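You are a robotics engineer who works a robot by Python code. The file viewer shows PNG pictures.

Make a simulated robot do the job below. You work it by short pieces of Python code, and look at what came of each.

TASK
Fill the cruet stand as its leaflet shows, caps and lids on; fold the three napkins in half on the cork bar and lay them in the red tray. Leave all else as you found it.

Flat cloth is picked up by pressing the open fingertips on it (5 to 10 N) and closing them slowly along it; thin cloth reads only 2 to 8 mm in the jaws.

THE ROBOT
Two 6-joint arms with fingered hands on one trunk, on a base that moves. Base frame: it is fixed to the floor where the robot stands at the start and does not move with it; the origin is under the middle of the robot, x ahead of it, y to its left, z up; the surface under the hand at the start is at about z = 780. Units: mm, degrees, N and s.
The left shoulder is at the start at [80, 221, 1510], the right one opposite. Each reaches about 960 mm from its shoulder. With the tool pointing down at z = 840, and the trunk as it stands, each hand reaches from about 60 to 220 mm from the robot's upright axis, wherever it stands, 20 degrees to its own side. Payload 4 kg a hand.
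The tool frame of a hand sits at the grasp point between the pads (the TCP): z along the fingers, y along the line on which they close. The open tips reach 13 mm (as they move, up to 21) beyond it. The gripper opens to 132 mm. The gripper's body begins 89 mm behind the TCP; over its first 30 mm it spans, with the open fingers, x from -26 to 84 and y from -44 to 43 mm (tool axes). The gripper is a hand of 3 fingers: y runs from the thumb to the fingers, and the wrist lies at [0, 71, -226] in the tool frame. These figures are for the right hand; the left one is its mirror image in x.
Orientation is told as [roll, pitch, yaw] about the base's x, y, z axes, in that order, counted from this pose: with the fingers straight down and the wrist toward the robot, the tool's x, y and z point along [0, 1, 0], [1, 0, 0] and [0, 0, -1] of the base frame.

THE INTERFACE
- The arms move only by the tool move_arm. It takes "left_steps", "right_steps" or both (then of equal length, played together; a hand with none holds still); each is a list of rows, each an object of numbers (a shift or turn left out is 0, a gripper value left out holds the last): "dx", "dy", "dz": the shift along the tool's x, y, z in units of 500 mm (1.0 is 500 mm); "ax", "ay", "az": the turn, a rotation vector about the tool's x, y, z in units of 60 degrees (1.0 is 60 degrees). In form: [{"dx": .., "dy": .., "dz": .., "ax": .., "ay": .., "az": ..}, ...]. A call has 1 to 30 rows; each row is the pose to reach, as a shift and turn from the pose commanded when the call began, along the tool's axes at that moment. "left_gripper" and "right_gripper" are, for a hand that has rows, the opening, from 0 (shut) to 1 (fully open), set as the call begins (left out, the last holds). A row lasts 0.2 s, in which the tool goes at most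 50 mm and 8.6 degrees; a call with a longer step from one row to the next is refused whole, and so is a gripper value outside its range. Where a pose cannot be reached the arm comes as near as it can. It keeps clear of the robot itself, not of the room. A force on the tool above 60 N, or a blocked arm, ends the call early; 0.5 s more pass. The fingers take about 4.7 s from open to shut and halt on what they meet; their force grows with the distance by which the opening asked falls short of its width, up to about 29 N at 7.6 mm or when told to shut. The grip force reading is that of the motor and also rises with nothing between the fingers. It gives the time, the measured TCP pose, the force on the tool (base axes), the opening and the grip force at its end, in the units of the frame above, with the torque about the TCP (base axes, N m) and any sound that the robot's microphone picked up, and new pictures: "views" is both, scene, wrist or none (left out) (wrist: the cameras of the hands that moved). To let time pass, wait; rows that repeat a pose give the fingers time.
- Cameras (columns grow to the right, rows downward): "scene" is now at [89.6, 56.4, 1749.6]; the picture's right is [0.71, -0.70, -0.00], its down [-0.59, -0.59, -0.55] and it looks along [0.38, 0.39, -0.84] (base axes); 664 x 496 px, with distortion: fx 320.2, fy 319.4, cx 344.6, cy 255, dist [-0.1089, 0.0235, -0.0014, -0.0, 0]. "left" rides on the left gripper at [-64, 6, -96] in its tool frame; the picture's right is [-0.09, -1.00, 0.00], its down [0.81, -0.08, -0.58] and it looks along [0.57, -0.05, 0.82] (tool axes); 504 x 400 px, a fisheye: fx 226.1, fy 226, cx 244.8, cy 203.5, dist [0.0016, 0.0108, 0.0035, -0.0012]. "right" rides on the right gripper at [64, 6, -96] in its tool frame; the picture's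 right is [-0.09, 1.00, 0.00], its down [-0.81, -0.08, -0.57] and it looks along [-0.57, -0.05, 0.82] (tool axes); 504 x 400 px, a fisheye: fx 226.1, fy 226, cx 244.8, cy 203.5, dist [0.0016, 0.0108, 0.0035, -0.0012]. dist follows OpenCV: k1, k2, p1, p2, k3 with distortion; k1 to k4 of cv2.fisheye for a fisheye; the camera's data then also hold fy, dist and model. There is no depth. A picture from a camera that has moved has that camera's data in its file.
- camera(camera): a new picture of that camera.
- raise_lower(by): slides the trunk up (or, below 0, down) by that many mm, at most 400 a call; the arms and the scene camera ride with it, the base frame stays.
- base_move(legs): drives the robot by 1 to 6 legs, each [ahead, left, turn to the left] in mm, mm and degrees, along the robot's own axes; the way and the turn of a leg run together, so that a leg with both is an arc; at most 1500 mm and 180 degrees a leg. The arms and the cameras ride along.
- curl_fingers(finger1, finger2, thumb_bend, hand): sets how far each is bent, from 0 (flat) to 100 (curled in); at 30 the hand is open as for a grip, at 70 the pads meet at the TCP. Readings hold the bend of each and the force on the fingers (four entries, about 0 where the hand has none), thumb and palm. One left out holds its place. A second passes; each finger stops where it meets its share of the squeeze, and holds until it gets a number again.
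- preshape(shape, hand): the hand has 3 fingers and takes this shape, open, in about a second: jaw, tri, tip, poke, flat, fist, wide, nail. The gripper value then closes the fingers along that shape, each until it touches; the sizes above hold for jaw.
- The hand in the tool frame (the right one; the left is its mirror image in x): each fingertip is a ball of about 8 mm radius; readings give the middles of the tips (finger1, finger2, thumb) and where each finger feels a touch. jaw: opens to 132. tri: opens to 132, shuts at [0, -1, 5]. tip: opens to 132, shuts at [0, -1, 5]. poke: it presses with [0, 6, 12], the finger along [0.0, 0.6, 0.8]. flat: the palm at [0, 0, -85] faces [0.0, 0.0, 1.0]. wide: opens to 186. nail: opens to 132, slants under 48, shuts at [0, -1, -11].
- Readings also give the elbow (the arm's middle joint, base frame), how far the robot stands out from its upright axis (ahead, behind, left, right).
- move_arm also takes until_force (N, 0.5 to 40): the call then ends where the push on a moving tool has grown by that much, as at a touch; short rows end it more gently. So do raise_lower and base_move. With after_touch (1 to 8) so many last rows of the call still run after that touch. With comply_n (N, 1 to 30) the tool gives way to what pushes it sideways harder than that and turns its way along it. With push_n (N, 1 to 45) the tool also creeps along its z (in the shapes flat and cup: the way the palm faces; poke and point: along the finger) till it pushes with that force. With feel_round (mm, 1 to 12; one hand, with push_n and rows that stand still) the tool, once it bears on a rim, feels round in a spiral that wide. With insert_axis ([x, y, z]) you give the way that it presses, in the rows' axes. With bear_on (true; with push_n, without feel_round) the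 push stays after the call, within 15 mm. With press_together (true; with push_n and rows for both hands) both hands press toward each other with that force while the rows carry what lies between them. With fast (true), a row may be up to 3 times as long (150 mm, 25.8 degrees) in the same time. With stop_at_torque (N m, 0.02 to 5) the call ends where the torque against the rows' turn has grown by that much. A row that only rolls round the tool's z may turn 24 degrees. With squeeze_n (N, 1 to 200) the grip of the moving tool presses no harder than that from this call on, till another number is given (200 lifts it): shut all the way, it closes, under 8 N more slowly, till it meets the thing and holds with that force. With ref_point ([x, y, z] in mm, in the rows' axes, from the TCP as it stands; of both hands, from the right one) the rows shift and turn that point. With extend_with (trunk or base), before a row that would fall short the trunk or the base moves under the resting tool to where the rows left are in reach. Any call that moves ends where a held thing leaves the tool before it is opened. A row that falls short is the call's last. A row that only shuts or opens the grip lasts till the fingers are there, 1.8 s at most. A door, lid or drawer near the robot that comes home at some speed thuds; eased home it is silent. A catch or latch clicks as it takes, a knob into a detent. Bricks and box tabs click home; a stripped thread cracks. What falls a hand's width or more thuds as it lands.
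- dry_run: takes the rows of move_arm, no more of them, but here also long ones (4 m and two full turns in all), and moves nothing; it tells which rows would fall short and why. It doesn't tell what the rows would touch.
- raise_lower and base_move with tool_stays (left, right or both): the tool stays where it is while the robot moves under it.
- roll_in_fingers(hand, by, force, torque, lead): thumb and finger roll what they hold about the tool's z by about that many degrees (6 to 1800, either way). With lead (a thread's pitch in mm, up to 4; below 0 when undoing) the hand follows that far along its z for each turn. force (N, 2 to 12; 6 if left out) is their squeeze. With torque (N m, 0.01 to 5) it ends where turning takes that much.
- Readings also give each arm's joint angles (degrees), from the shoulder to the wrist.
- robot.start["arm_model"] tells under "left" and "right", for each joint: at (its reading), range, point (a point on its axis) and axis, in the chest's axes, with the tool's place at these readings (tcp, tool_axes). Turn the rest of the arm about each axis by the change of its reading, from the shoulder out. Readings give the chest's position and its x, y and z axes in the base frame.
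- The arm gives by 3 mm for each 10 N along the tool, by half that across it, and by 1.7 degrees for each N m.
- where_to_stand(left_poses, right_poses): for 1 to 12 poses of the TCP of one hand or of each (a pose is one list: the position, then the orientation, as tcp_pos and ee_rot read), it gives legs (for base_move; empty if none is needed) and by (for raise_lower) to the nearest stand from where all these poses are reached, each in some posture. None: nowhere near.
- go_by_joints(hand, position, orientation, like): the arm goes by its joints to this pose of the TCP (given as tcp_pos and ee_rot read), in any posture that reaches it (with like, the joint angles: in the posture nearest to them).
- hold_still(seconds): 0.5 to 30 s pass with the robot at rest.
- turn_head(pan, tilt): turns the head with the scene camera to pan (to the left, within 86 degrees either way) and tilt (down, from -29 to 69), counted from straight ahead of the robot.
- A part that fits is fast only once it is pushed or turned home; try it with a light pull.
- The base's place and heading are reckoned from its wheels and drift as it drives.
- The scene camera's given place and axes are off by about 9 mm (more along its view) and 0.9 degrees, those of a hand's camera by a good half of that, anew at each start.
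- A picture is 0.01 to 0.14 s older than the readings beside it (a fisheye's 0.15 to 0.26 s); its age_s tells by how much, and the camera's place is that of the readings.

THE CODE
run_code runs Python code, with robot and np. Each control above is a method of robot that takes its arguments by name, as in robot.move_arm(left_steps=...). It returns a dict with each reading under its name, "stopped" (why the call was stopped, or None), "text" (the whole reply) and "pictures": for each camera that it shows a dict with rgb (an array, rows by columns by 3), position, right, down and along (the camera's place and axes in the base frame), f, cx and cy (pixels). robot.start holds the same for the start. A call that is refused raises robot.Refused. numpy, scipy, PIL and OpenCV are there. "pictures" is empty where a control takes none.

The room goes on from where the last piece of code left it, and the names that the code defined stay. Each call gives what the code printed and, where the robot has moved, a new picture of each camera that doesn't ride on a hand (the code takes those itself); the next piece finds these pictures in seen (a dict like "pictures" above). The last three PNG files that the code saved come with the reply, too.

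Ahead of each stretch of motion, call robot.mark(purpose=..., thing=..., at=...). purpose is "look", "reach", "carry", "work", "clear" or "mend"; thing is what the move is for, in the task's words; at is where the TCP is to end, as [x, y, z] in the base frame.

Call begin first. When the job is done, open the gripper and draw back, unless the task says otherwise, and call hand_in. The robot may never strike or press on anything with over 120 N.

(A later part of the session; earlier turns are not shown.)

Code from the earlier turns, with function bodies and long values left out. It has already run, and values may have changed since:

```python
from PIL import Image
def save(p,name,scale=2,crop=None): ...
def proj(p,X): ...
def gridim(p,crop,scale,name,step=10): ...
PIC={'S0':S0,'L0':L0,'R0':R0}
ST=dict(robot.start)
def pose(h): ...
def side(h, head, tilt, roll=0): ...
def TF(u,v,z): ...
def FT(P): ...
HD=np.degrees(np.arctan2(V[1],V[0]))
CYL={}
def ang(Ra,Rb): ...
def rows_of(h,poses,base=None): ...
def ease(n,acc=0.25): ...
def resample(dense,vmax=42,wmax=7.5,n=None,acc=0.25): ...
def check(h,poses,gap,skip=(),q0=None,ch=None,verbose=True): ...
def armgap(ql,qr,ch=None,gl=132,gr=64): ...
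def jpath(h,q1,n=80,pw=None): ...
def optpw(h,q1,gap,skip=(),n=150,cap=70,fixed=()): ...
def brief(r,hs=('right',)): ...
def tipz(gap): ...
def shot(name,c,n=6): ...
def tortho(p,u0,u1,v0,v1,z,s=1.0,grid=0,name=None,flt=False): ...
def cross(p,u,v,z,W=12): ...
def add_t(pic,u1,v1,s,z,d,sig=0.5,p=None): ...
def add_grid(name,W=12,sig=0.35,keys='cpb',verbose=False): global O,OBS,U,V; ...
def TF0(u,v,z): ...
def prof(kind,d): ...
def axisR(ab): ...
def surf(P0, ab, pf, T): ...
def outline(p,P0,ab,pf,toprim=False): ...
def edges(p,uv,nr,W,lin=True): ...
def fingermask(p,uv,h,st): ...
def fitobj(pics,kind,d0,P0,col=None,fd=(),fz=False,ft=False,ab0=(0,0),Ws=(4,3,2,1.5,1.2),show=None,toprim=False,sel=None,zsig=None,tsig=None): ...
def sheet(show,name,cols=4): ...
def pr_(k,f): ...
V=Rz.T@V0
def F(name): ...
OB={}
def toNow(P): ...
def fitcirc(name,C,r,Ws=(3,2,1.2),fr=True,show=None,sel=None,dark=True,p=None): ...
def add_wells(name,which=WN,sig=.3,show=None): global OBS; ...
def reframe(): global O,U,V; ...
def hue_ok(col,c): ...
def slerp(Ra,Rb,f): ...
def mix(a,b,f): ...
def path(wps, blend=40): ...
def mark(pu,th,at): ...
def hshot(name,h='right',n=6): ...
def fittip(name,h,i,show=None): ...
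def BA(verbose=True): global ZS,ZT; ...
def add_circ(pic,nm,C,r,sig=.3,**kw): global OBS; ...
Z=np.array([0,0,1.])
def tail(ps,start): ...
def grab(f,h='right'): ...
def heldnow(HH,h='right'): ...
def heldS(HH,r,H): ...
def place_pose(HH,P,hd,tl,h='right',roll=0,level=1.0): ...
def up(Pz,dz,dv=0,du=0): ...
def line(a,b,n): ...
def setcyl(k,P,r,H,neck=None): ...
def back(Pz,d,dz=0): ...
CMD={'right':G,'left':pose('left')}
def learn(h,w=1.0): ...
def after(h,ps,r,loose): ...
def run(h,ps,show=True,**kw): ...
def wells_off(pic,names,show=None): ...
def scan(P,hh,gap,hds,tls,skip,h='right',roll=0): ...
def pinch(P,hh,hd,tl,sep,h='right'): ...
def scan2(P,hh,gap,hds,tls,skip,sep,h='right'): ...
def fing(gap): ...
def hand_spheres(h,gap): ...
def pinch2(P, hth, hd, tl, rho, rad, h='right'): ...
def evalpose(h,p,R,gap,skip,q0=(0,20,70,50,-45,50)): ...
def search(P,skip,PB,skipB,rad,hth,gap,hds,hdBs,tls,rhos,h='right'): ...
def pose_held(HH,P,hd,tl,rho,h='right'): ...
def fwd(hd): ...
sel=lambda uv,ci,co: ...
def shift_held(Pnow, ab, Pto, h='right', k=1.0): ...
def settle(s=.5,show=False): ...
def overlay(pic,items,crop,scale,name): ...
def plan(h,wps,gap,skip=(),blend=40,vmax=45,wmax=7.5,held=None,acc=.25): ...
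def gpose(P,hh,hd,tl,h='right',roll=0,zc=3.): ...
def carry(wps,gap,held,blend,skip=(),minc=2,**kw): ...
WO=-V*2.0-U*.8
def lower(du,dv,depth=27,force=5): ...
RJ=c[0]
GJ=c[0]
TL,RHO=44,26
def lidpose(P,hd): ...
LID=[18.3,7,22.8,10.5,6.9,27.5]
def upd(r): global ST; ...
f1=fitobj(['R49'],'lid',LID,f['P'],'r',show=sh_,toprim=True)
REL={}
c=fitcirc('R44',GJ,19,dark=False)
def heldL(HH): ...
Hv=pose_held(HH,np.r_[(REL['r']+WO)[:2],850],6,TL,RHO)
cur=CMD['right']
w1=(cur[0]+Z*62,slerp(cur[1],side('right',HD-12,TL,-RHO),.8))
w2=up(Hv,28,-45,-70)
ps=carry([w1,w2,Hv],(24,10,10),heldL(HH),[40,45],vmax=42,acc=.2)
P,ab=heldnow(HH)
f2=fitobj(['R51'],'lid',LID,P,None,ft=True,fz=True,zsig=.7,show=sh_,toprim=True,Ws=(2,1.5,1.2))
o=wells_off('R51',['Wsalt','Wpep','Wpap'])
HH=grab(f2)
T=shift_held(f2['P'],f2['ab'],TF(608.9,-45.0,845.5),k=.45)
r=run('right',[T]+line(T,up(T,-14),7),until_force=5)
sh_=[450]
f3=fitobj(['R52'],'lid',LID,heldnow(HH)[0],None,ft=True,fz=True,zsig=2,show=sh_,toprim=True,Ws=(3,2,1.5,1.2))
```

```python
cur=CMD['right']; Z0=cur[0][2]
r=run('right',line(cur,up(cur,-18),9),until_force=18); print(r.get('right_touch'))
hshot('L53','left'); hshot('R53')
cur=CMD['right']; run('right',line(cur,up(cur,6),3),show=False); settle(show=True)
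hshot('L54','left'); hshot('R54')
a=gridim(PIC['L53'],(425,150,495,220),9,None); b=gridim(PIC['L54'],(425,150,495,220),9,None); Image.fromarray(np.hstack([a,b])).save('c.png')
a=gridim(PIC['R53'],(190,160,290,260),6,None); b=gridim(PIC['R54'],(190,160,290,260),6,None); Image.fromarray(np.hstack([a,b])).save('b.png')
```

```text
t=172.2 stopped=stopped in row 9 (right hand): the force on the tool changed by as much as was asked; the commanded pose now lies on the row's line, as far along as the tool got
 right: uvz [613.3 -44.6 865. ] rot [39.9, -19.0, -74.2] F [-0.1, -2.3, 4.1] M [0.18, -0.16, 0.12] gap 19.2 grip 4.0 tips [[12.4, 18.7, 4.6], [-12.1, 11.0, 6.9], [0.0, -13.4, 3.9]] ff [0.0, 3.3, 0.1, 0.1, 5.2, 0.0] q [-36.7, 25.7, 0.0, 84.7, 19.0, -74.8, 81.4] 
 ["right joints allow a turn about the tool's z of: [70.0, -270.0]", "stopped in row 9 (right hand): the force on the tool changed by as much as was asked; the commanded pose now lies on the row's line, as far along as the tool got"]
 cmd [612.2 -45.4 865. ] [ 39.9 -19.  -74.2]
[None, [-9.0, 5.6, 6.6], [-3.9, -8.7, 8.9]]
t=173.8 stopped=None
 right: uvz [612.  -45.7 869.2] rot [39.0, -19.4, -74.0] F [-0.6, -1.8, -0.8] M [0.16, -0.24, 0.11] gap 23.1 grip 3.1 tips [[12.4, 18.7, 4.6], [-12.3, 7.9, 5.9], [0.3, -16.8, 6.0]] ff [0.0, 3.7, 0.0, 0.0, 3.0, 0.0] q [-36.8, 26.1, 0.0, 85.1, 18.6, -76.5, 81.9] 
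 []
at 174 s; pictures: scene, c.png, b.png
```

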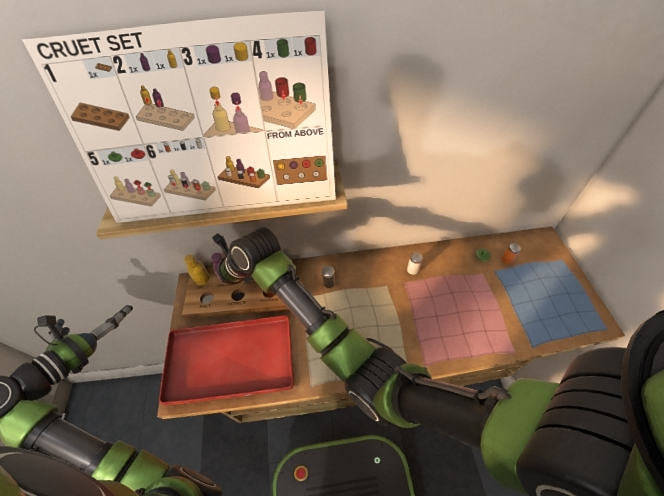

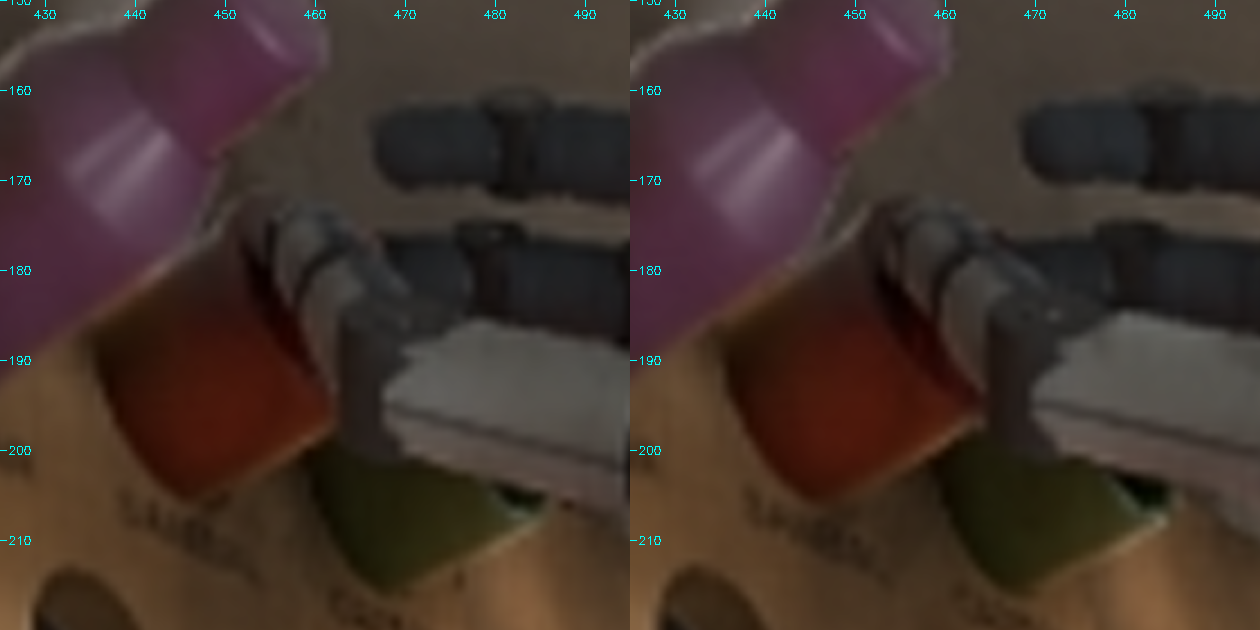

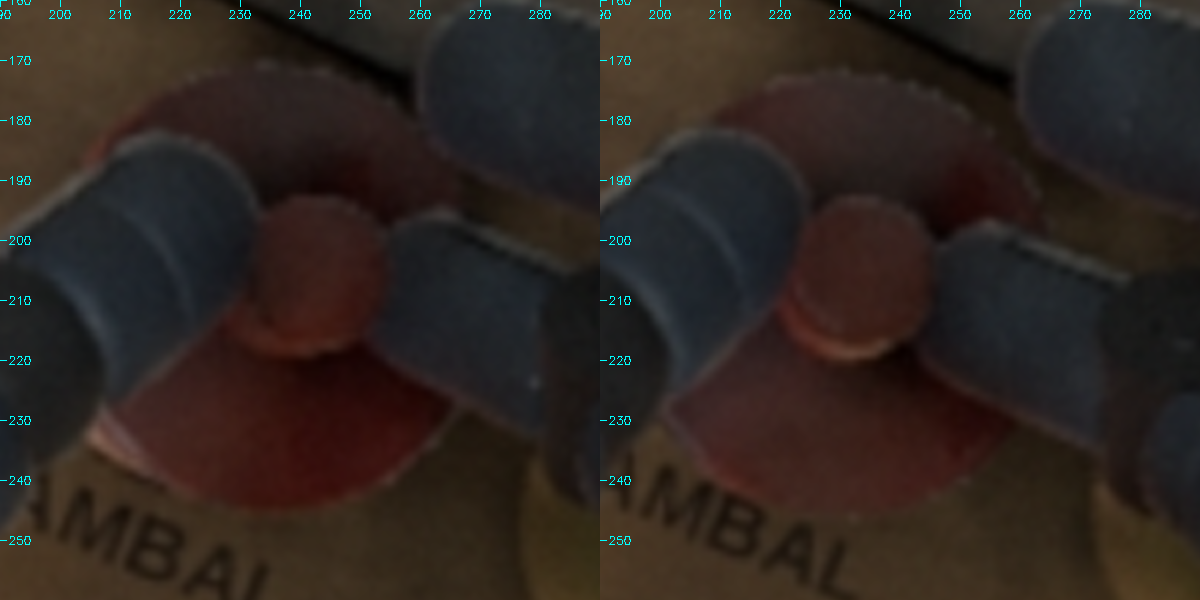

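```python
hshot('R54',n=12); hshot('L54','left',n=16); sh_=[450]
for n in('R53','R54'):
    best=None
    for ab in([0,0],-V[:2]*.1,-V[:2]*.2):
        g=fitobj([n],'lid',LID,TF(609.5,-45.2,836),None,ft=True,fz=True,ab0=ab,zsig=3,toprim=True,Ws=(4,3,2,1.5,1.2)); pr_(n,g)
        if best is None or g['rms']<best['rms']: best=g
    fitobj([n],'lid',LID,best['P'],None,ft=True,fz=True,ab0=best['ab'],zsig=3,toprim=True,Ws=(1.2,),show=sh_)
sheet(sh_,'a.png',2)
def bright(p,g=2.2): q=dict(p); q['rgb']=np.clip(255*(p['rgb']/255.*g)**.8,0,255).astype(np.uint8); return q
Image.fromarray(np.hstack([gridim(bright(PIC[n]),(425,160,485,215),8,None) for n in('L52','L53','L54')])).save('c.png')
```

```text
R53 [609.5 -44.6 833. ] tilt [-0.5  0.8] dims [18.3  7.  22.8 10.5  6.9 27.5] [72] med 0.17 sd [0.11 0.18 0.36 0.01 0.01]
R53 [609.6 -44.6 833.1] tilt [-0.3  0.8] dims [18.3  7.  22.8 10.5  6.9 27.5] [68] med 0.15 sd [0.11 0.19 0.38 0.01 0.01]
R53 [607.5 -44.3 834.7] tilt [-18.1  -2.3] dims [18.3  7.  22.8 10.5  6.9 27.5] [70] med 0.11 sd [0.12 0.19 0.34 0.02 0.01]
R54 [608.2 -45.9 835.9] tilt [-9.8 -2.8] dims [18.3  7.  22.8 10.5  6.9 27.5] [71] med 0.2 sd [0.13 0.2  0.42 0.01 0.  ]
R54 [608.2 -46.  836.2] tilt [-9.9 -2.7] dims [18.3  7.  22.8 10.5  6.9 27.5] [66] med 0.2 sd [0.15 0.25 0.48 0.01 0.01]
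R54 [608.1 -45.9 835.9] tilt [-10.1  -2.8] dims [18.3  7.  22.8 10.5  6.9 27.5] [69] med 0.18 sd [0.13 0.21 0.42 0.01 0.01]
at 174 s; pictures: a.png, c.png
```

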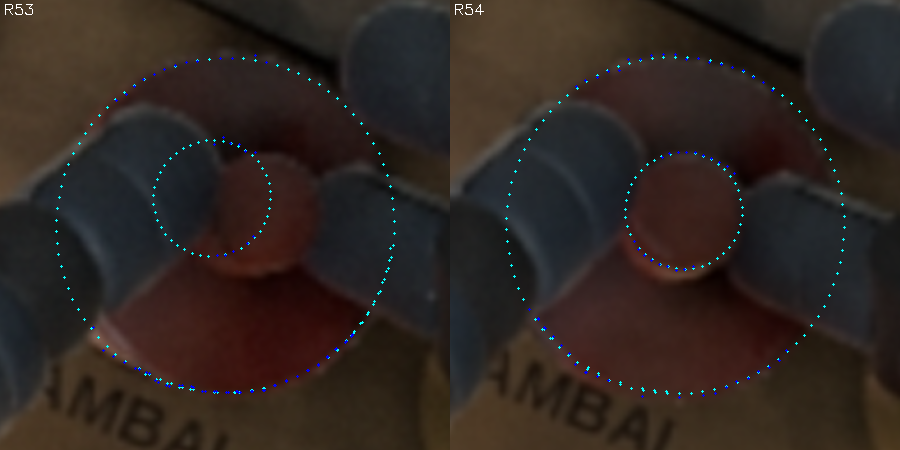

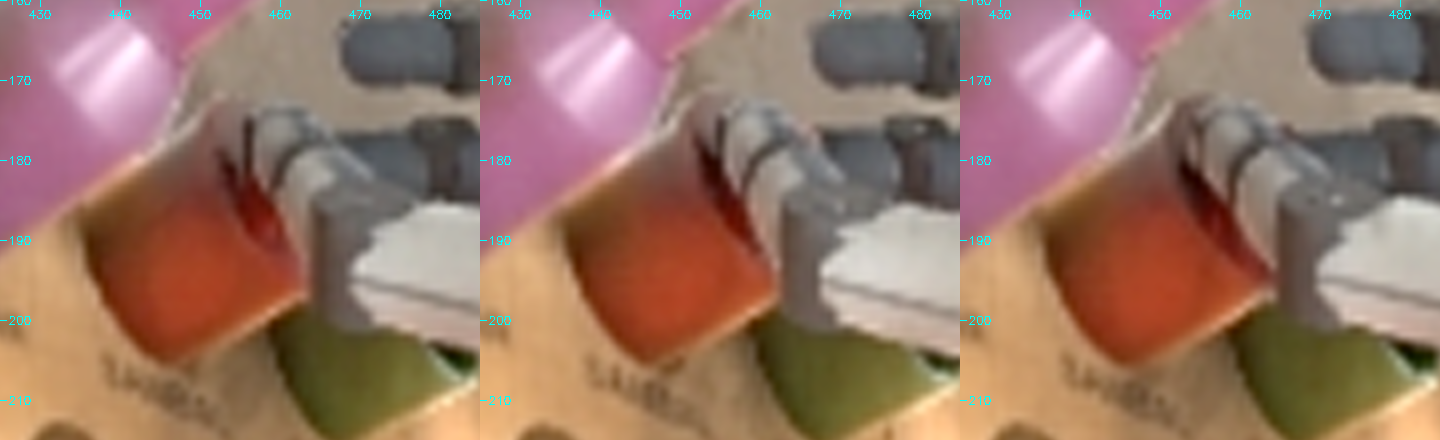

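```python
cur=CMD['right']; run('right',line(cur,up(cur,-7.5,0,-1.5),4)); settle()
hshot('R55',n=10); sh_=[450]
g=fitobj(['R55'],'lid',LID,TF(609.5,-45.2,835),None,ft=True,fz=True,zsig=3,toprim=True,Ws=(4,3,2,1.5,1.2),show=sh_); pr_('lid',g)
sheet(sh_,'a.png',1)
```

```text
t=175.0 stopped=None
 right: uvz [611.7 -46.1 866.6] rot [39.4, -19.2, -74.0] F [-1.9, -1.0, 7.5] M [0.21, -0.23, 0.06] gap 21.0 grip 6.6 tips [[12.4, 18.7, 4.6], [-12.5, 9.9, 6.4], [0.0, -14.5, 5.5]] ff [0.1, 3.8, 0.0, 0.0, 10.2, 0.0] q [-36.6, 25.8, 0.0, 84.9, 18.9, -75.7, 81.6] 
 ["right joints allow a turn about the tool's z of: [70.0, -270.0]"]
 cmd [610.7 -45.4 863.5] [ 39.9 -19.  -74.2]
lid [608.1 -45.2 832.4] tilt [-3.6 -2.3] dims [18.3  7.  22.8 10.5  6.9 27.5] [74] med 0.23 sd [0.1  0.18 0.35 0.01 0.  ]
at 176 s; pictures: scene, a.png
```

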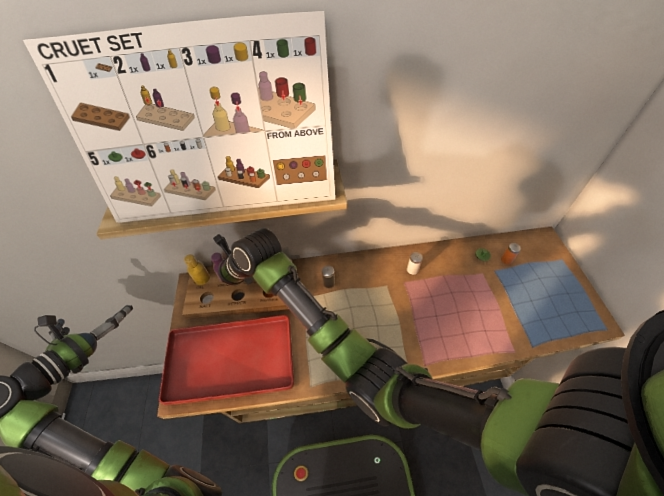

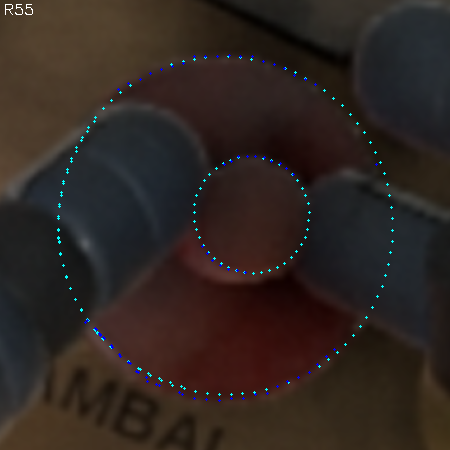

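```python
mark('clear','red lid',CMD['right'][0]+Z*30)
r=upd(robot.curl_fingers(finger2=64,thumb_bend=66,hand='right')); brief(r)
cur=CMD['right']; run('right',tail([up(cur,6),up(cur,14,-2),up(cur,23,-12)],cur)); settle()
hshot('R56',n=12); hshot('L56','left',n=16); sh_=[450]
g=fitobj(['R56'],'lid',LID,TF(609.,-45.2,835),None,ft=True,fz=True,zsig=3,toprim=True,Ws=(4,3,2,1.5,1.2),show=sh_); pr_('lid',g)
o=wells_off('R56',['Wsalt','Wpep','Wpap']); print('jar',FT(REL['r']+o))
sheet(sh_,'a.png',1); gridim(bright(PIC['L56']),(425,155,495,220),12,'c.png'); save(bright(PIC['R56'],1.6),'b.png',2)
```

```text
t=177.4 stopped=None
 right: uvz [612.  -46.1 866.7] rot [39.4, -19.2, -74.1] F [-1.4, -0.6, 8.7] M [0.3, -0.15, 0.13] gap 21.8 grip 5.3 tips [[12.4, 18.7, 4.6], [-11.9, 16.7, 7.4], [0.0, -15.5, 5.3]] ff [0.0, 0.0, 0.0, 0.0, 10.0, 0.1] q [-36.7, 25.8, 0.0, 85.0, 18.9, -75.6, 81.6] 
 []
t=178.9 stopped=None
 right: uvz [610.6 -57.6 884.4] rot [39.0, -19.4, -74.0] F [-0.4, -1.3, -1.1] M [0.16, -0.2, 0.07] gap 22.7 grip 0.0 tips [[12.4, 18.7, 4.6], [-11.6, 17.2, 5.4], [-0.9, -16.0, 3.4]] ff [0.0, 0.1, 0.0, 0.0, 0.0, 0.0] q [-37.4, 25.2, 0.0, 89.2, 18.0, -79.3, 83.6] 
 ["right joints allow a turn about the tool's z of: [70.0, -270.0]"]
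 cmd [610.7 -57.4 885.9] [ 39.6 -19.1 -74.1]
lid [609.9 -47.3 837.8] tilt [-0.9 -0.7] dims [18.3  7.  22.8 10.5  6.9 27.5] [109] med 0.21 sd [0.1  0.14 0.37 0.01 0.01]
   R56 Wsalt [-0.9 -1.3  0. ] [18.23 60.    0.09]
   R56 Wpap [-0.9 -1.5  0. ] [18.16 58.    0.1 ]
jar [608.6 -44.8 842. ]
at 179 s; pictures: scene, a.png, c.png, b.png
```

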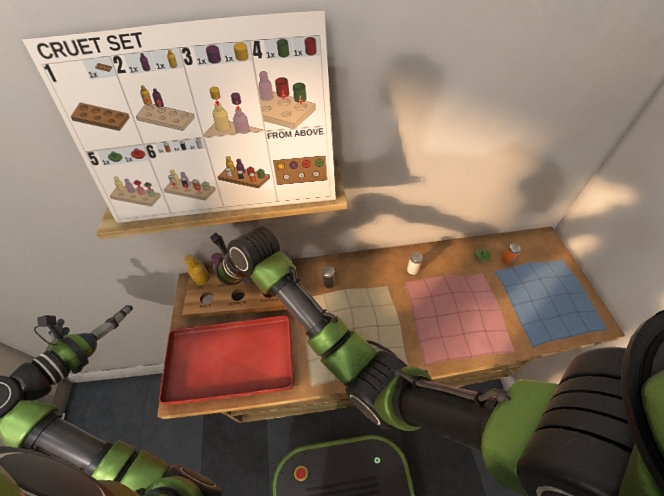

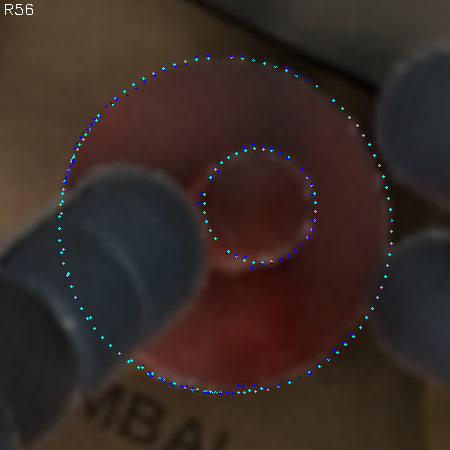

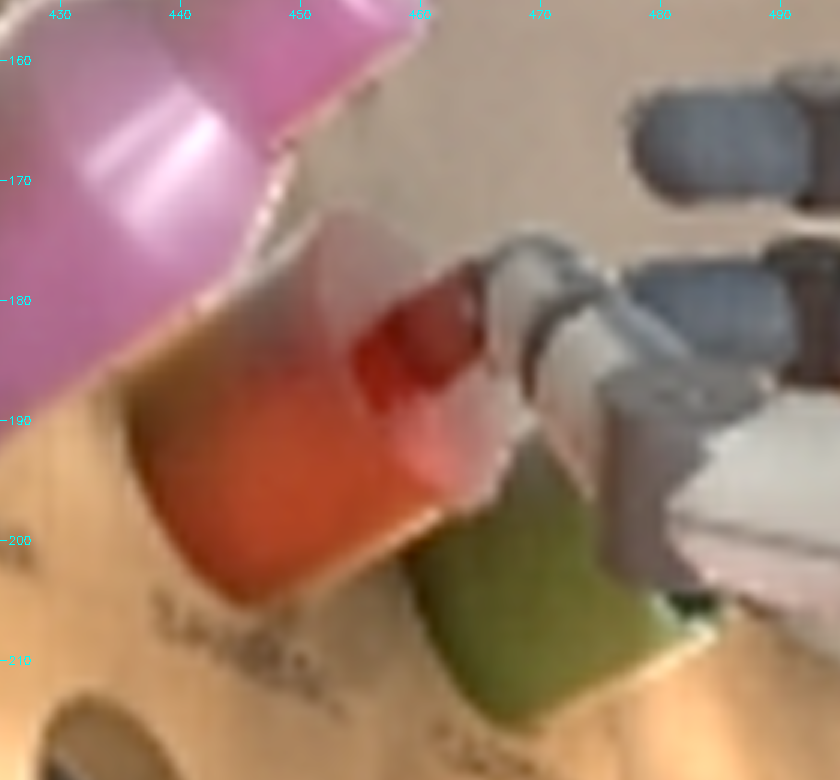

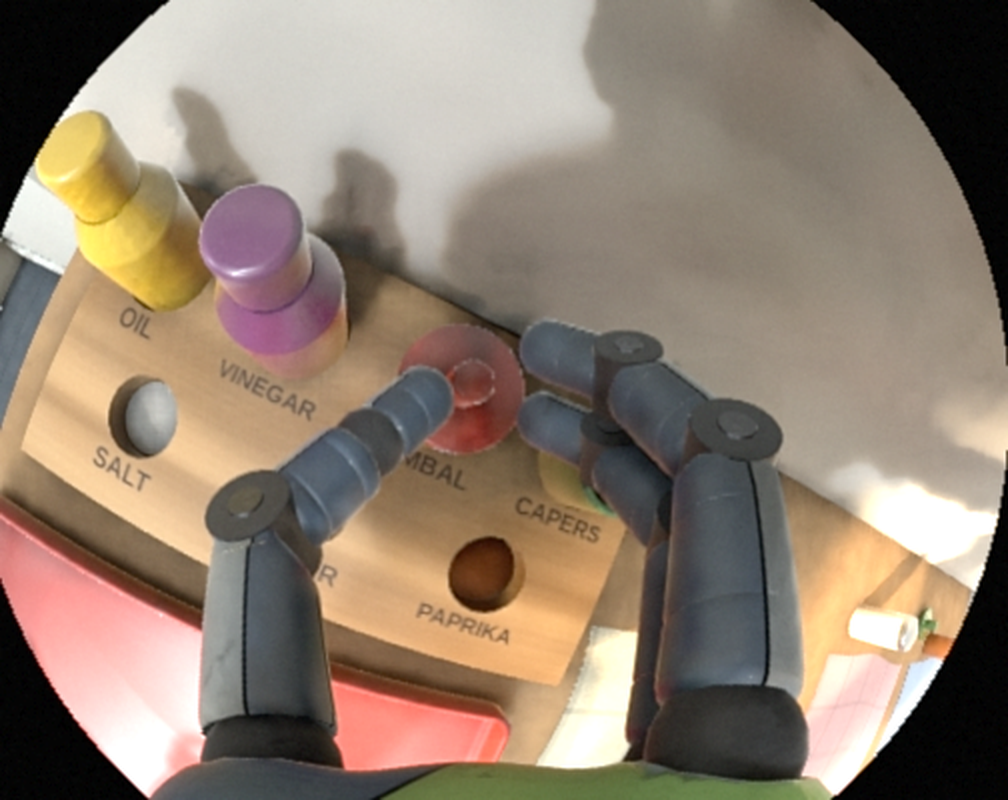

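```python
setcyl('rjar',TF(608.6,-45,790),23,57,(7,74))
def lidpose(P,hd): 
    p_,R_,i=pinch2(np.r_[P[:2],779.8],25.4,hd,TL,RHO,5.7); return (p_,R_)
for hd in(-30,-20,-10,0):
    G=lidpose(OB['glid']['P'],hd); print(hd,FT(G[0]),evalpose('right',*G,(24,17,17),('glid','glidN','table')))
G=lidpose(OB['glid']['P'],-22); Pre=up(G,24); cur=CMD['right']
ps=carry([up(cur,6,-60,-25),up(Pre,70,-45,110),Pre],(24,18,18),None,[40,70],vmax=49,acc=.18)
```

```text
-30 [-69.  -74.4 812. ] (np.float64(17.61397636071798), [('pap', 18), ('wall', 59)], np.float64(27.386226879179233))
-20 [-68.8 -74.6 812. ] (np.float64(9.787392330065224), [('pap', 10), ('wall', 56)], np.float64(20.523958999150878))
-10 [-68.5 -75.  812. ] (np.float64(3.491800164902827), [('pap', 3), ('wall', 54)], np.float64(13.854537090964314))
0 [-68.4 -75.3 812. ] (np.float64(-0.01836416639361893), [('pap', 0), ('wall', 52)], np.float64(7.690475051131983))
right 83 rows; ik err 0.0 clear [('shelf', 8), ('rjarN', 13), ('glidN', 14), ('pap', 19)] q end [39.0, 17.0, 93.0, 41.0, -97.0, 42.0] min|j6| 79.0 margin 12 max dq 2.1
 rows 20
at 179 s; pictures: none, as the robot has not moved
```

```python
G=lidpose(OB['glid']['P'],-25); Pre=up(G,24)
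ps=carry([up(cur,6,-60,-25),up(Pre,70,-45,110),Pre],(24,18,18),None,[40,70],vmax=49,acc=.18)
mark('reach','green lid',G[0]); run('right',ps); settle()
hshot('R57'); hshot('L57','left',n=16); shot('S57','scene',12); sh_=[450]
f=fitobj(['R57'],'lid',LID,np.r_[OB['glid']['P'][:2],779.6],'g',show=sh_,toprim=True); pr_('glid',f)
f2=fitobj(['R57'],'lid',LID,f['P'],'g',fd=(2,4,5),show=sh_,toprim=True); pr_('glid',f2)
sheet(sh_,'a.png',2)
overlay('L57',[('lid',LID,TF(609.6,-43.4,835.3),(0,0),(0,255,255)),('jar',[22,53],TF(609.6,-43.4,790),(0,0),(255,255,0))],(425,155,495,220),12,'c.png')
gridim(bright(PIC['L57']),(425,155,495,220),12,'b.png')
```

```text
right 83 rows; ik err 0.0 clear [('shelf', 8), ('rjarN', 13), ('glidN', 14), ('pap', 20)] q end [38.0, 16.0, 94.0, 40.0, -95.0, 45.0] min|j6| 79.0 margin 14 max dq 2.1
 rows 20
t=184.3 stopped=None
 right: uvz [-69.1 -72.6 839.6] rot [40.5, -18.1, -105.0] F [-0.4, -1.2, -0.2] M [0.13, -0.1, 0.11] gap 22.3 grip 0.1 tips [[12.4, 18.7, 4.6], [-11.2, 18.3, 5.3], [-0.9, -16.0, 3.4]] ff [0.1, 0.0, 0.0, 0.1, 0.0, 0.1] q [37.8, 16.6, 0.0, 93.8, 39.4, -95.0, 45.7] 
 ["right joints allow a turn about the tool's z of: [110.0, -220.0]"]
 cmd [-69.1 -73.1 838.5] [  40.9  -17.9 -105.2]
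glid [-70.5 -75.8 779.6] tilt [ 0. -0.] dims [18.3  7.  22.8 10.5  6.9 27.5] [99] med 0.28 sd [0.07 0.08]
glid [-70.5 -75.6 779.6] tilt [ 0. -0.] dims [18.3  7.  23.1 10.5  7.7 23.4] [103] med 0.16 sd [0.07 0.06 0.05 0.11 0.62]
at 185 s; pictures: scene, a.png, c.png, b.png
```

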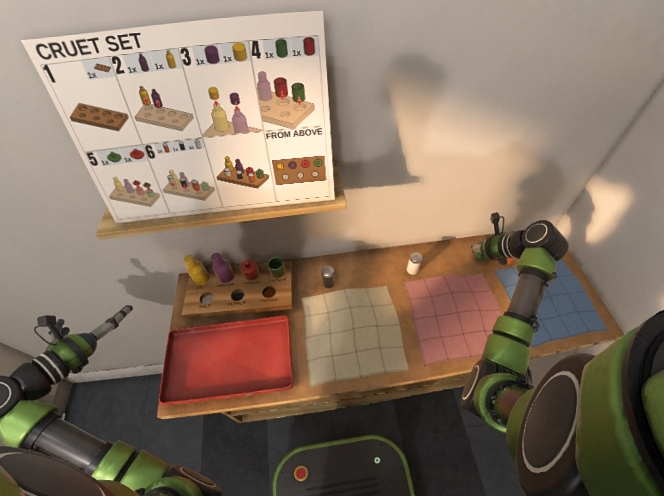

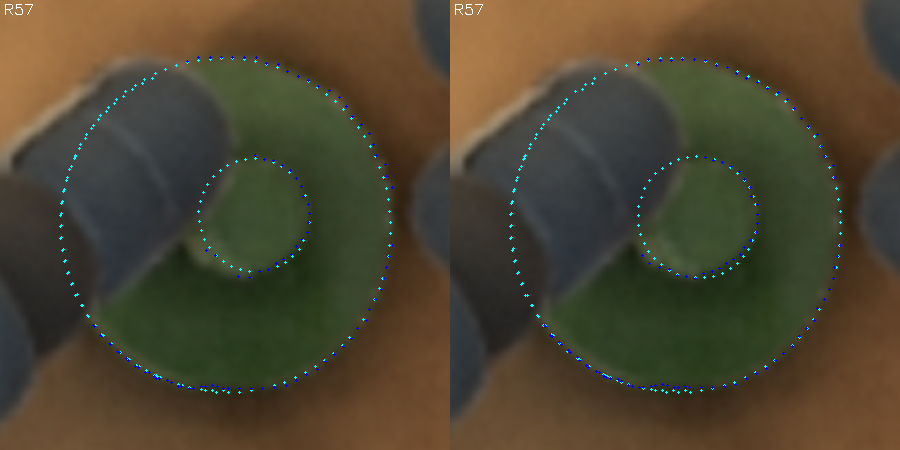

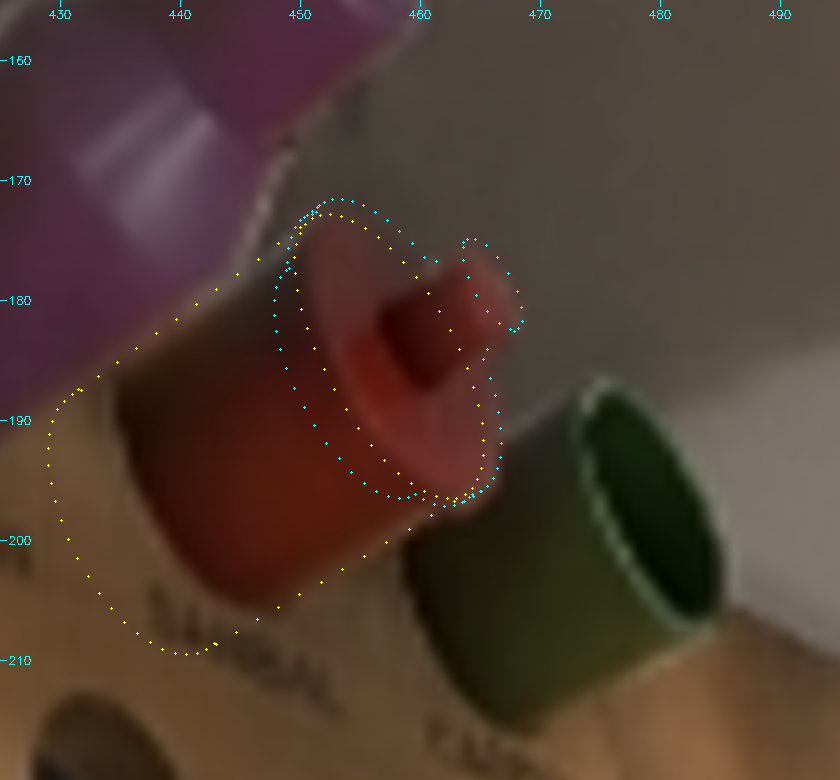

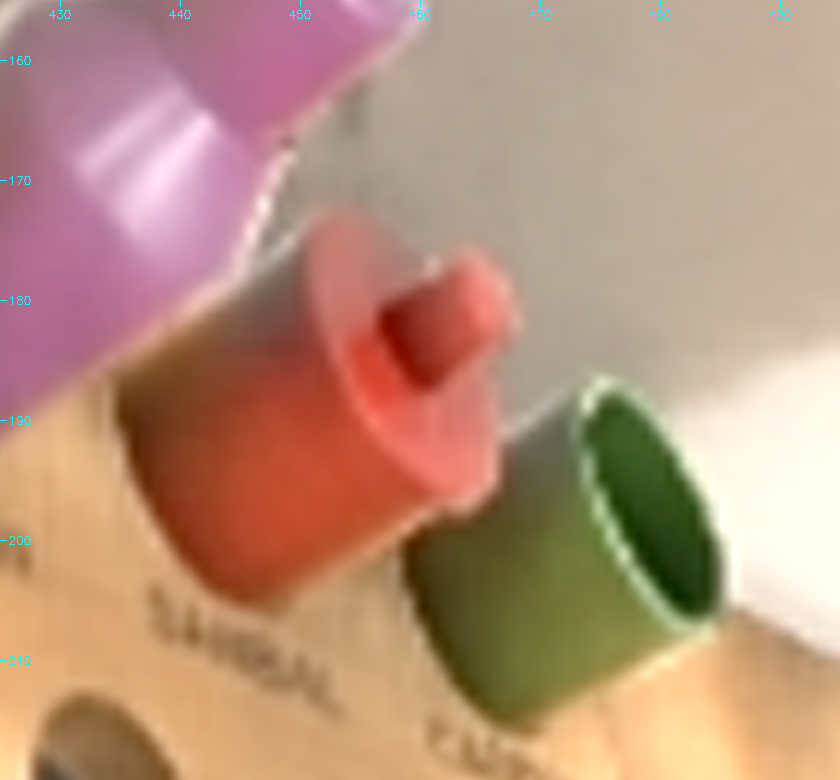

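```python
G=lidpose(f['P'],-25); off=CMD['right'][0]-pose('right')[0]; G=(G[0]+off*.6+Z*.4,G[1]); cur=CMD['right']
ps=tail([up(mix(cur,G,1),19),up(G,11),up(G,4),G],cur)
run('right',ps,until_force=4); print(ST.get('right_touch'))
hshot('R58'); sh_=[450]
f=fitobj(['R58'],'lid',LID,f['P'],'g',show=sh_,toprim=True); pr_('glid',f); t,R=pose('right'); print([FT(t+R@np.array(a)) for a in ST['right_fingertips']]); print('knob in tool',((f['P']+Z*25-t)@R).round(1))
sheet(sh_,'a.png',1)
```

```text
t=186.7 stopped=None
 right: uvz [-68.4 -74.7 813.1] rot [40.4, -18.1, -104.9] F [-0.7, -1.3, -0.1] M [0.15, -0.15, 0.13] gap 22.3 grip 0.1 tips [[12.4, 18.7, 4.6], [-11.2, 18.3, 5.3], [-0.9, -16.0, 3.4]] ff [0.0, 0.0, 0.0, 0.1, 0.0, 0.0] q [37.9, 15.4, 0.0, 90.9, 39.2, -92.0, 43.0] 
 ["right joints allow a turn about the tool's z of: [110.0, -220.0]"]
 cmd [-68.9 -74.4 812.5] [  40.8  -17.8 -105.3]
None
glid [-70.4 -75.9 779.6] tilt [ 0. -0.] dims [18.3  7.  22.8 10.5  6.9 27.5] [96] med 0.22 sd [0.05 0.07]
[array([-85.8, -63.8, 823.2]), array([-88.8, -81.6, 808. ]), array([-54.4, -71.9, 805.1])]
knob in tool [-6.5 -0.7  5.9]
at 187 s; pictures: scene, a.png
```

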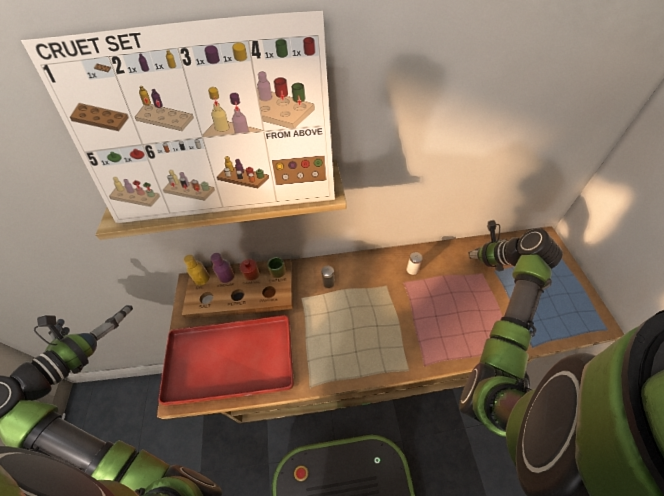

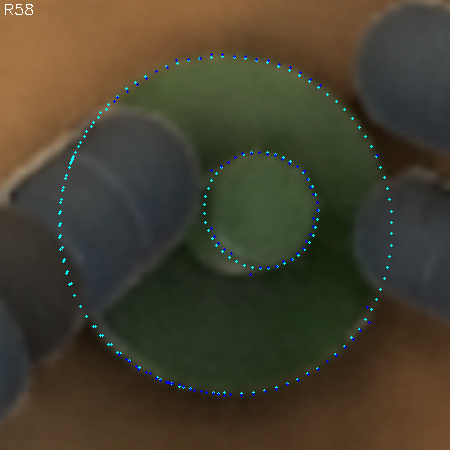

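```python
g=fitobj(['R58'],'lid',LID,f['P'],'g',fz=True,toprim=True); print('height over lid',pose('right')[0][2]-g['P'][2])
run('right',[up(CMD['right'],-1.1)],show=False); print(FT(pose('right')[0]),ST['right_finger forces'])
r=upd(robot.curl_fingers(finger2=70,thumb_bend=68.4,hand='right')); brief(r)
hshot('R59'); sh_=[450]; t,R=pose('right'); print([a and FT(t+R@np.array(a)) for a in r.get('right_touch',[])])
f1=fitobj(['R59'],'lid',LID,f['P'],'g',show=sh_,toprim=True); pr_('glid',f1)
f2=fitobj(['R59'],'lid',LID,f1['P'],'g',ft=True,fz=True,show=sh_,toprim=True); pr_('glid',f2)
sheet(sh_,'a.png',2)
```

```text
height over lid 32.926828766298286
[-68.5 -74.  812.1] [0.0, 0.0, 0.0, 0.0, 0.0, 0.1]
t=188.7 stopped=None
 right: uvz [-68.7 -73.9 812.4] rot [40.5, -18.1, -104.9] F [-0.7, -1.7, 1.4] M [0.1, -0.18, 0.13] gap 20.2 grip 4.5 tips [[12.4, 18.7, 4.6], [-11.7, 10.0, 5.9], [-0.5, -13.0, 3.8]] ff [0.1, 4.9, 0.0, 0.0, 4.6, 0.0] q [37.9, 15.5, 0.0, 90.7, 39.2, -91.8, 42.9] 
 []
[None, array([-76.2, -77.7, 804.4]), array([-63.8, -72.5, 804.6])]
glid [-69.4 -76.  779.6] tilt [ 0. -0.] dims [18.3  7.  22.8 10.5  6.9 27.5] [81] med 0.21 sd [0.06 0.08]
glid [-69.6 -76.  781.1] tilt [-1.4 -0.1] dims [18.3  7.  22.8 10.5  6.9 27.5] [76] med 0.15 sd [0.09 0.13 0.24 0.01 0.01]
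at 189 s; pictures: scene, a.png
```

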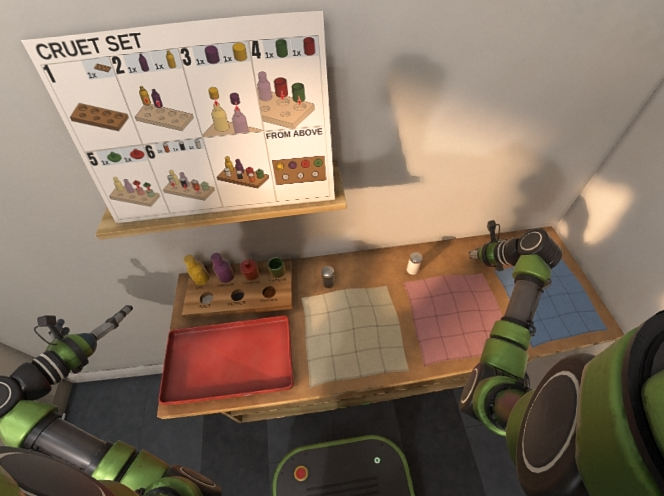

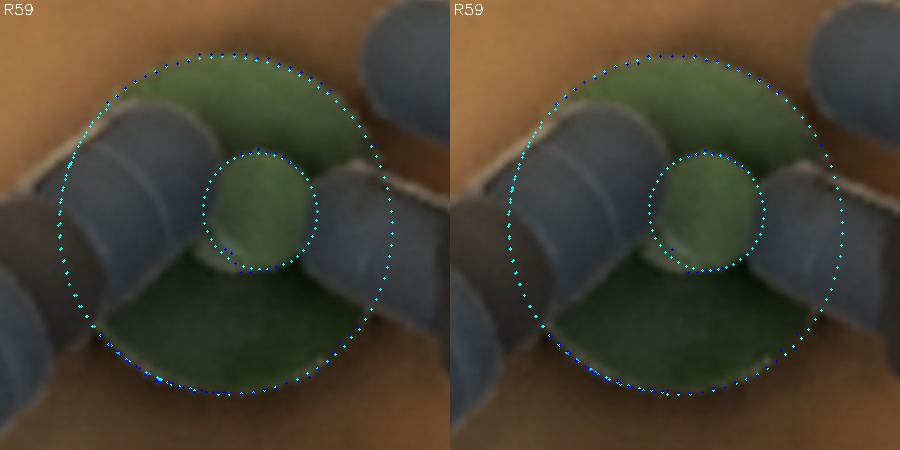

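```python
f1['P']=np.r_[(f1['P'][:2]+f2['P'][:2])/2,779.3]; HH=grab(f1); CYL.pop('glid'); CYL.pop('glidN')
Hv=pose_held(HH,np.r_[(REL['g']+WO)[:2],850],-3,TL,RHO); cur=CMD['right']
w1=up(cur,78,0,8); w2=up(Hv,26,-40,-70)
ps=carry([w1,w2,Hv],(24,10,10),heldL(HH),[40,45],vmax=44,acc=.2)
mark('carry','green lid',Hv[0]-Z*15); run('right',ps); settle()
hshot('R60',n=12); P,ab=heldnow(HH); print('expected',FT(P)); sh_=[450]
f2=fitobj(['R60'],'lid',LID,P,None,ft=True,fz=True,zsig=.7,show=sh_,toprim=True,Ws=(3,2,1.5,1.2)); pr_('glid',f2)
o=wells_off('R60',['Wsalt','Wpep','Wpap']); JT=REL['g']+o; print('jar',FT(JT))
g=fitobj(['R60'],'lid',LID,TF(609,-45,835.3),None,toprim=True,show=sh_,sel=lambda n,T,uv:T[:,0]>=2); pr_('red lid',g)
sheet(sh_,'a.png',2); save(bright(PIC['R60'],1.6),'b.png',2)
```

```text
right 77 rows; ik err 0.0 clear [('shelf', 13), ('pap', 14), ('table', 17), ('wall', 24)] q end [-32.0, 20.0, 96.0, 17.0, -79.0, 87.0] min|j6| 79.0 margin 14 max dq 1.9
 held clear [('gjar', 6), ('salt', 21), ('rjar', 28), ('wall', 28)]
 rows 20
t=193.6 stopped=None
 right: uvz [538.8 -47.2 881.4] rot [40.0, -18.3, -82.9] F [-0.8, -1.6, -0.8] M [0.18, -0.2, 0.15] gap 20.2 grip 5.0 tips [[12.4, 18.7, 4.6], [-11.7, 10.0, 5.9], [-0.5, -13.0, 3.8]] ff [0.1, 4.8, 0.1, 0.0, 4.9, 0.0] q [-32.2, 20.2, 0.0, 96.0, 16.7, -78.8, 87.1] 
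 ["right joints allow a turn about the tool's z of: [70.0, -70.0]"]
 cmd [537.8 -47.1 882.7] [ 40.4 -18.1 -83.2]
expected [536.3 -49.2 848.3]
glid [537.2 -48.3 847.6] tilt [ 4.4 -1.3] dims [18.3  7.  22.8 10.5  6.9 27.5] [76] med 0.18 sd [0.07 0.14 0.27 0.01 0.01]
   R60 Wsalt [-1.4 -1.3  0. ] [18.13 45.    0.11]
   R60 Wpep [-1.  -1.6  0. ] [18.16 40.    0.1 ]
   R60 Wpap [-1.  -1.4  0. ] [18.14 38.    0.14]
jar [535.9 -48.1 842. ]
red lid [609.5 -46.5 835.3] tilt [ 0. -0.] dims [18.3  7.  22.8 10.5  6.9 27.5] [144] med 0.35 sd [0.06 0.05]
at 194 s; pictures: scene, a.png, b.png
```

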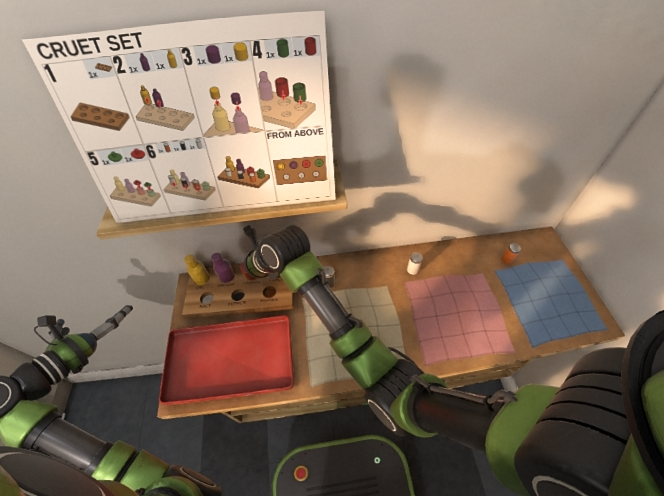

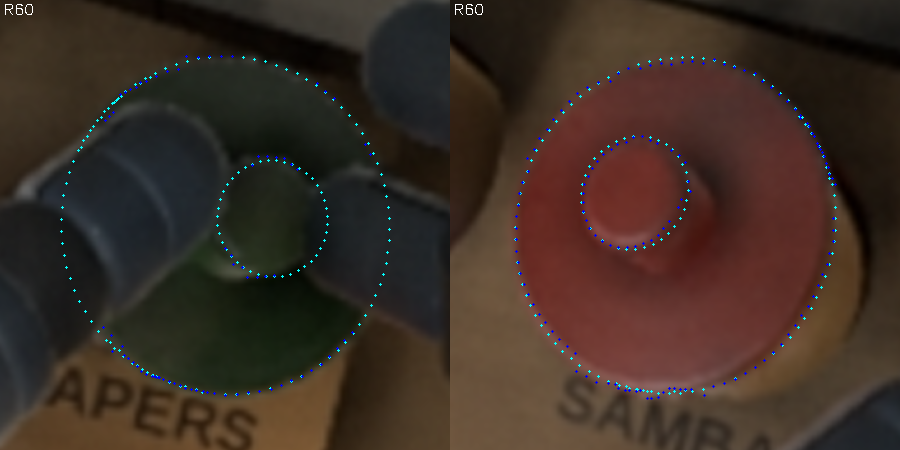

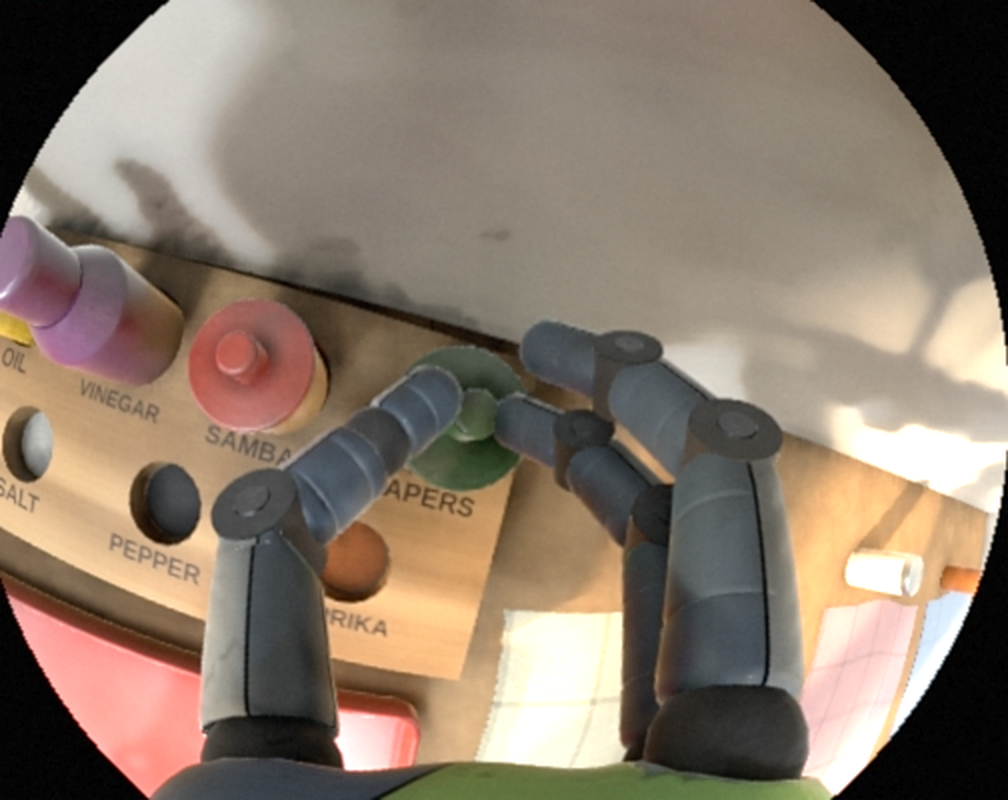

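```python
import inspect
print(f2['P'], FT(f2['P']), f2['ab'])
print(CYL.keys())
```

```text
[734.64825603 418.2284296  847.57183418] [537.2 -48.3 847.6] [ 0.07195763 -0.03463523]
dict_keys(['salt', 'pep', 'pap', 'ybot', 'ybotN', 'pbot', 'pbotN', 'rjar', 'gjar', 'rjarN'])
at 194 s; pictures: none, as the robot has not moved
```

```python
HH=grab(f2)
mark('carry','green lid',TF(537.5,-47,867))
T=shift_held(f2['P'],f2['ab'],TF(536.1,-48.1,844.5),k=.45)
r=run('right',[T]+line(T,up(T,-14),7),until_force=5)
print('bottom',FT(heldnow(HH)[0]))
settle(); hshot('gl1'); save(PIC['gl1'],'gl1.png',2)
```

```text
t=196.6 stopped=stopped in row 8 (right hand): the force on the tool changed by as much as was asked; the commanded pose now lies on the row's line, as far along as the tool got
 right: uvz [538.1 -46.7 867.8] rot [38.9, -20.1, -82.6] F [-0.4, -1.3, -0.6] M [0.14, -0.17, 0.1] gap 19.5 grip 5.8 tips [[12.4, 18.7, 4.6], [-12.7, 11.2, 6.0], [-0.3, -13.0, 5.0]] ff [0.0, 5.6, 0.1, 0.0, 5.9, 0.0] q [-32.6, 20.4, 0.0, 93.9, 15.2, -78.4, 86.8] 
 ["right joints allow a turn about the tool's z of: [70.0, -80.0]", "stopped in row 8 (right hand): the force on the tool changed by as much as was asked; the commanded pose now lies on the row's line, as far along as the tool got"]
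 cmd [537.9 -46.6 867.8] [ 39.2 -19.9 -82.8]
bottom [536.1 -47.9 834. ]
at 197 s; pictures: scene, gl1.png
```

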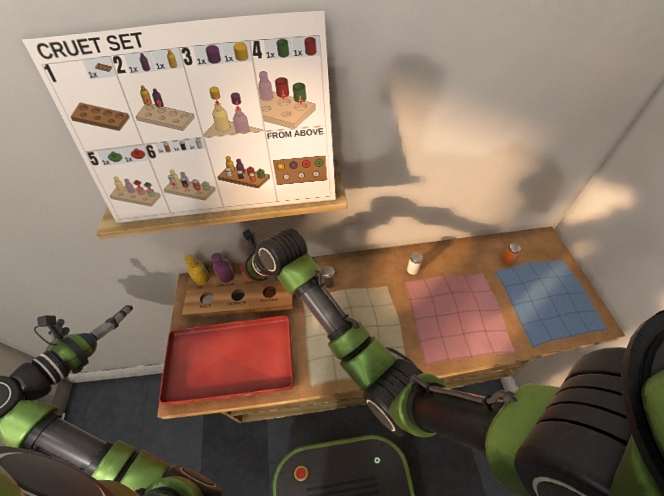

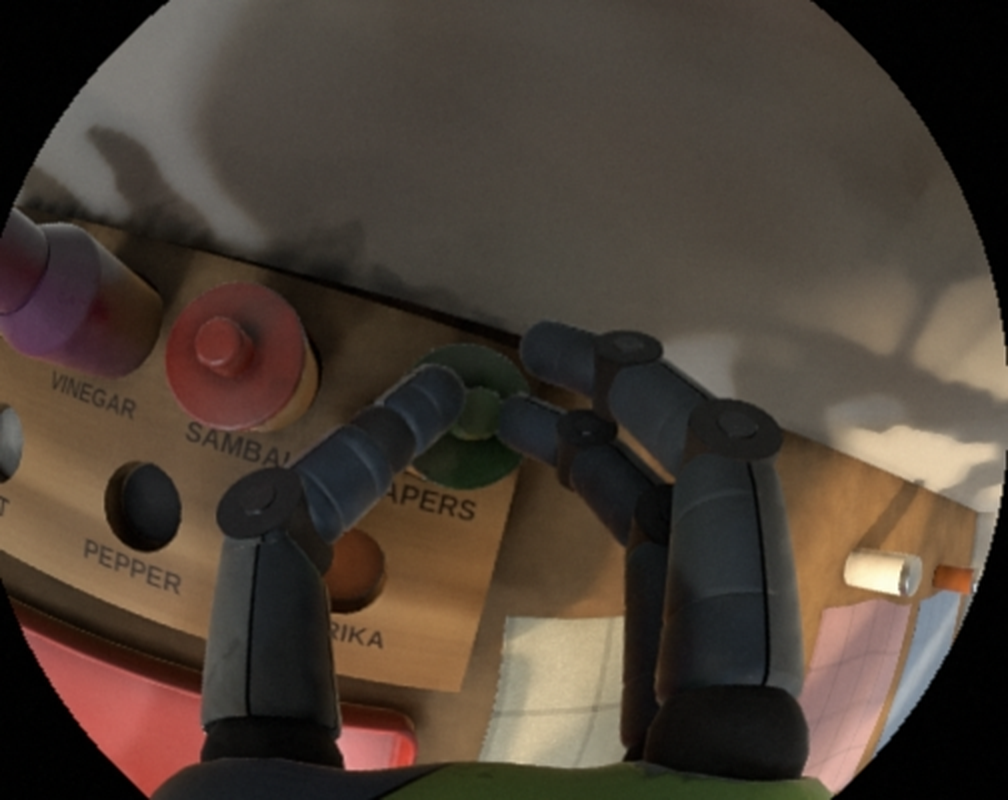

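```python
mark('work','green lid',TF(538,-46.7,865))
T=CMD['right']
r=run('right',line(T,up(T,-8),4),until_force=12)
settle(); hshot('gl2'); hshot('gl2L','left'); 
save(PIC['gl2'],'gl2.png',2); 
im=PIC['gl2L']; print(proj(F('gl2L'),TF(536,-48,850)[None]))
save(PIC['gl2L'],'gl2L.png',2)
```

```text
t=198.6 stopped=None
 right: uvz [538.5 -46.6 864.6] rot [39.3, -20.1, -82.7] F [0.5, -1.2, 8.7] M [0.14, -0.18, 0.09] gap 18.6 grip 7.4 tips [[12.4, 18.7, 4.6], [-11.7, 12.0, 6.4], [0.1, -12.1, 3.4]] ff [0.1, 4.0, 0.1, 0.1, 10.1, 0.1] q [-32.7, 20.1, 0.0, 93.5, 15.2, -77.4, 86.4] 
 ["right joints allow a turn about the tool's z of: [70.0, -90.0]"]
 cmd [537.9 -46.6 859.8] [ 39.2 -19.9 -82.8]
[[482.79040432 196.03868441]]
at 199 s; pictures: scene, gl2.png, gl2L.png
```

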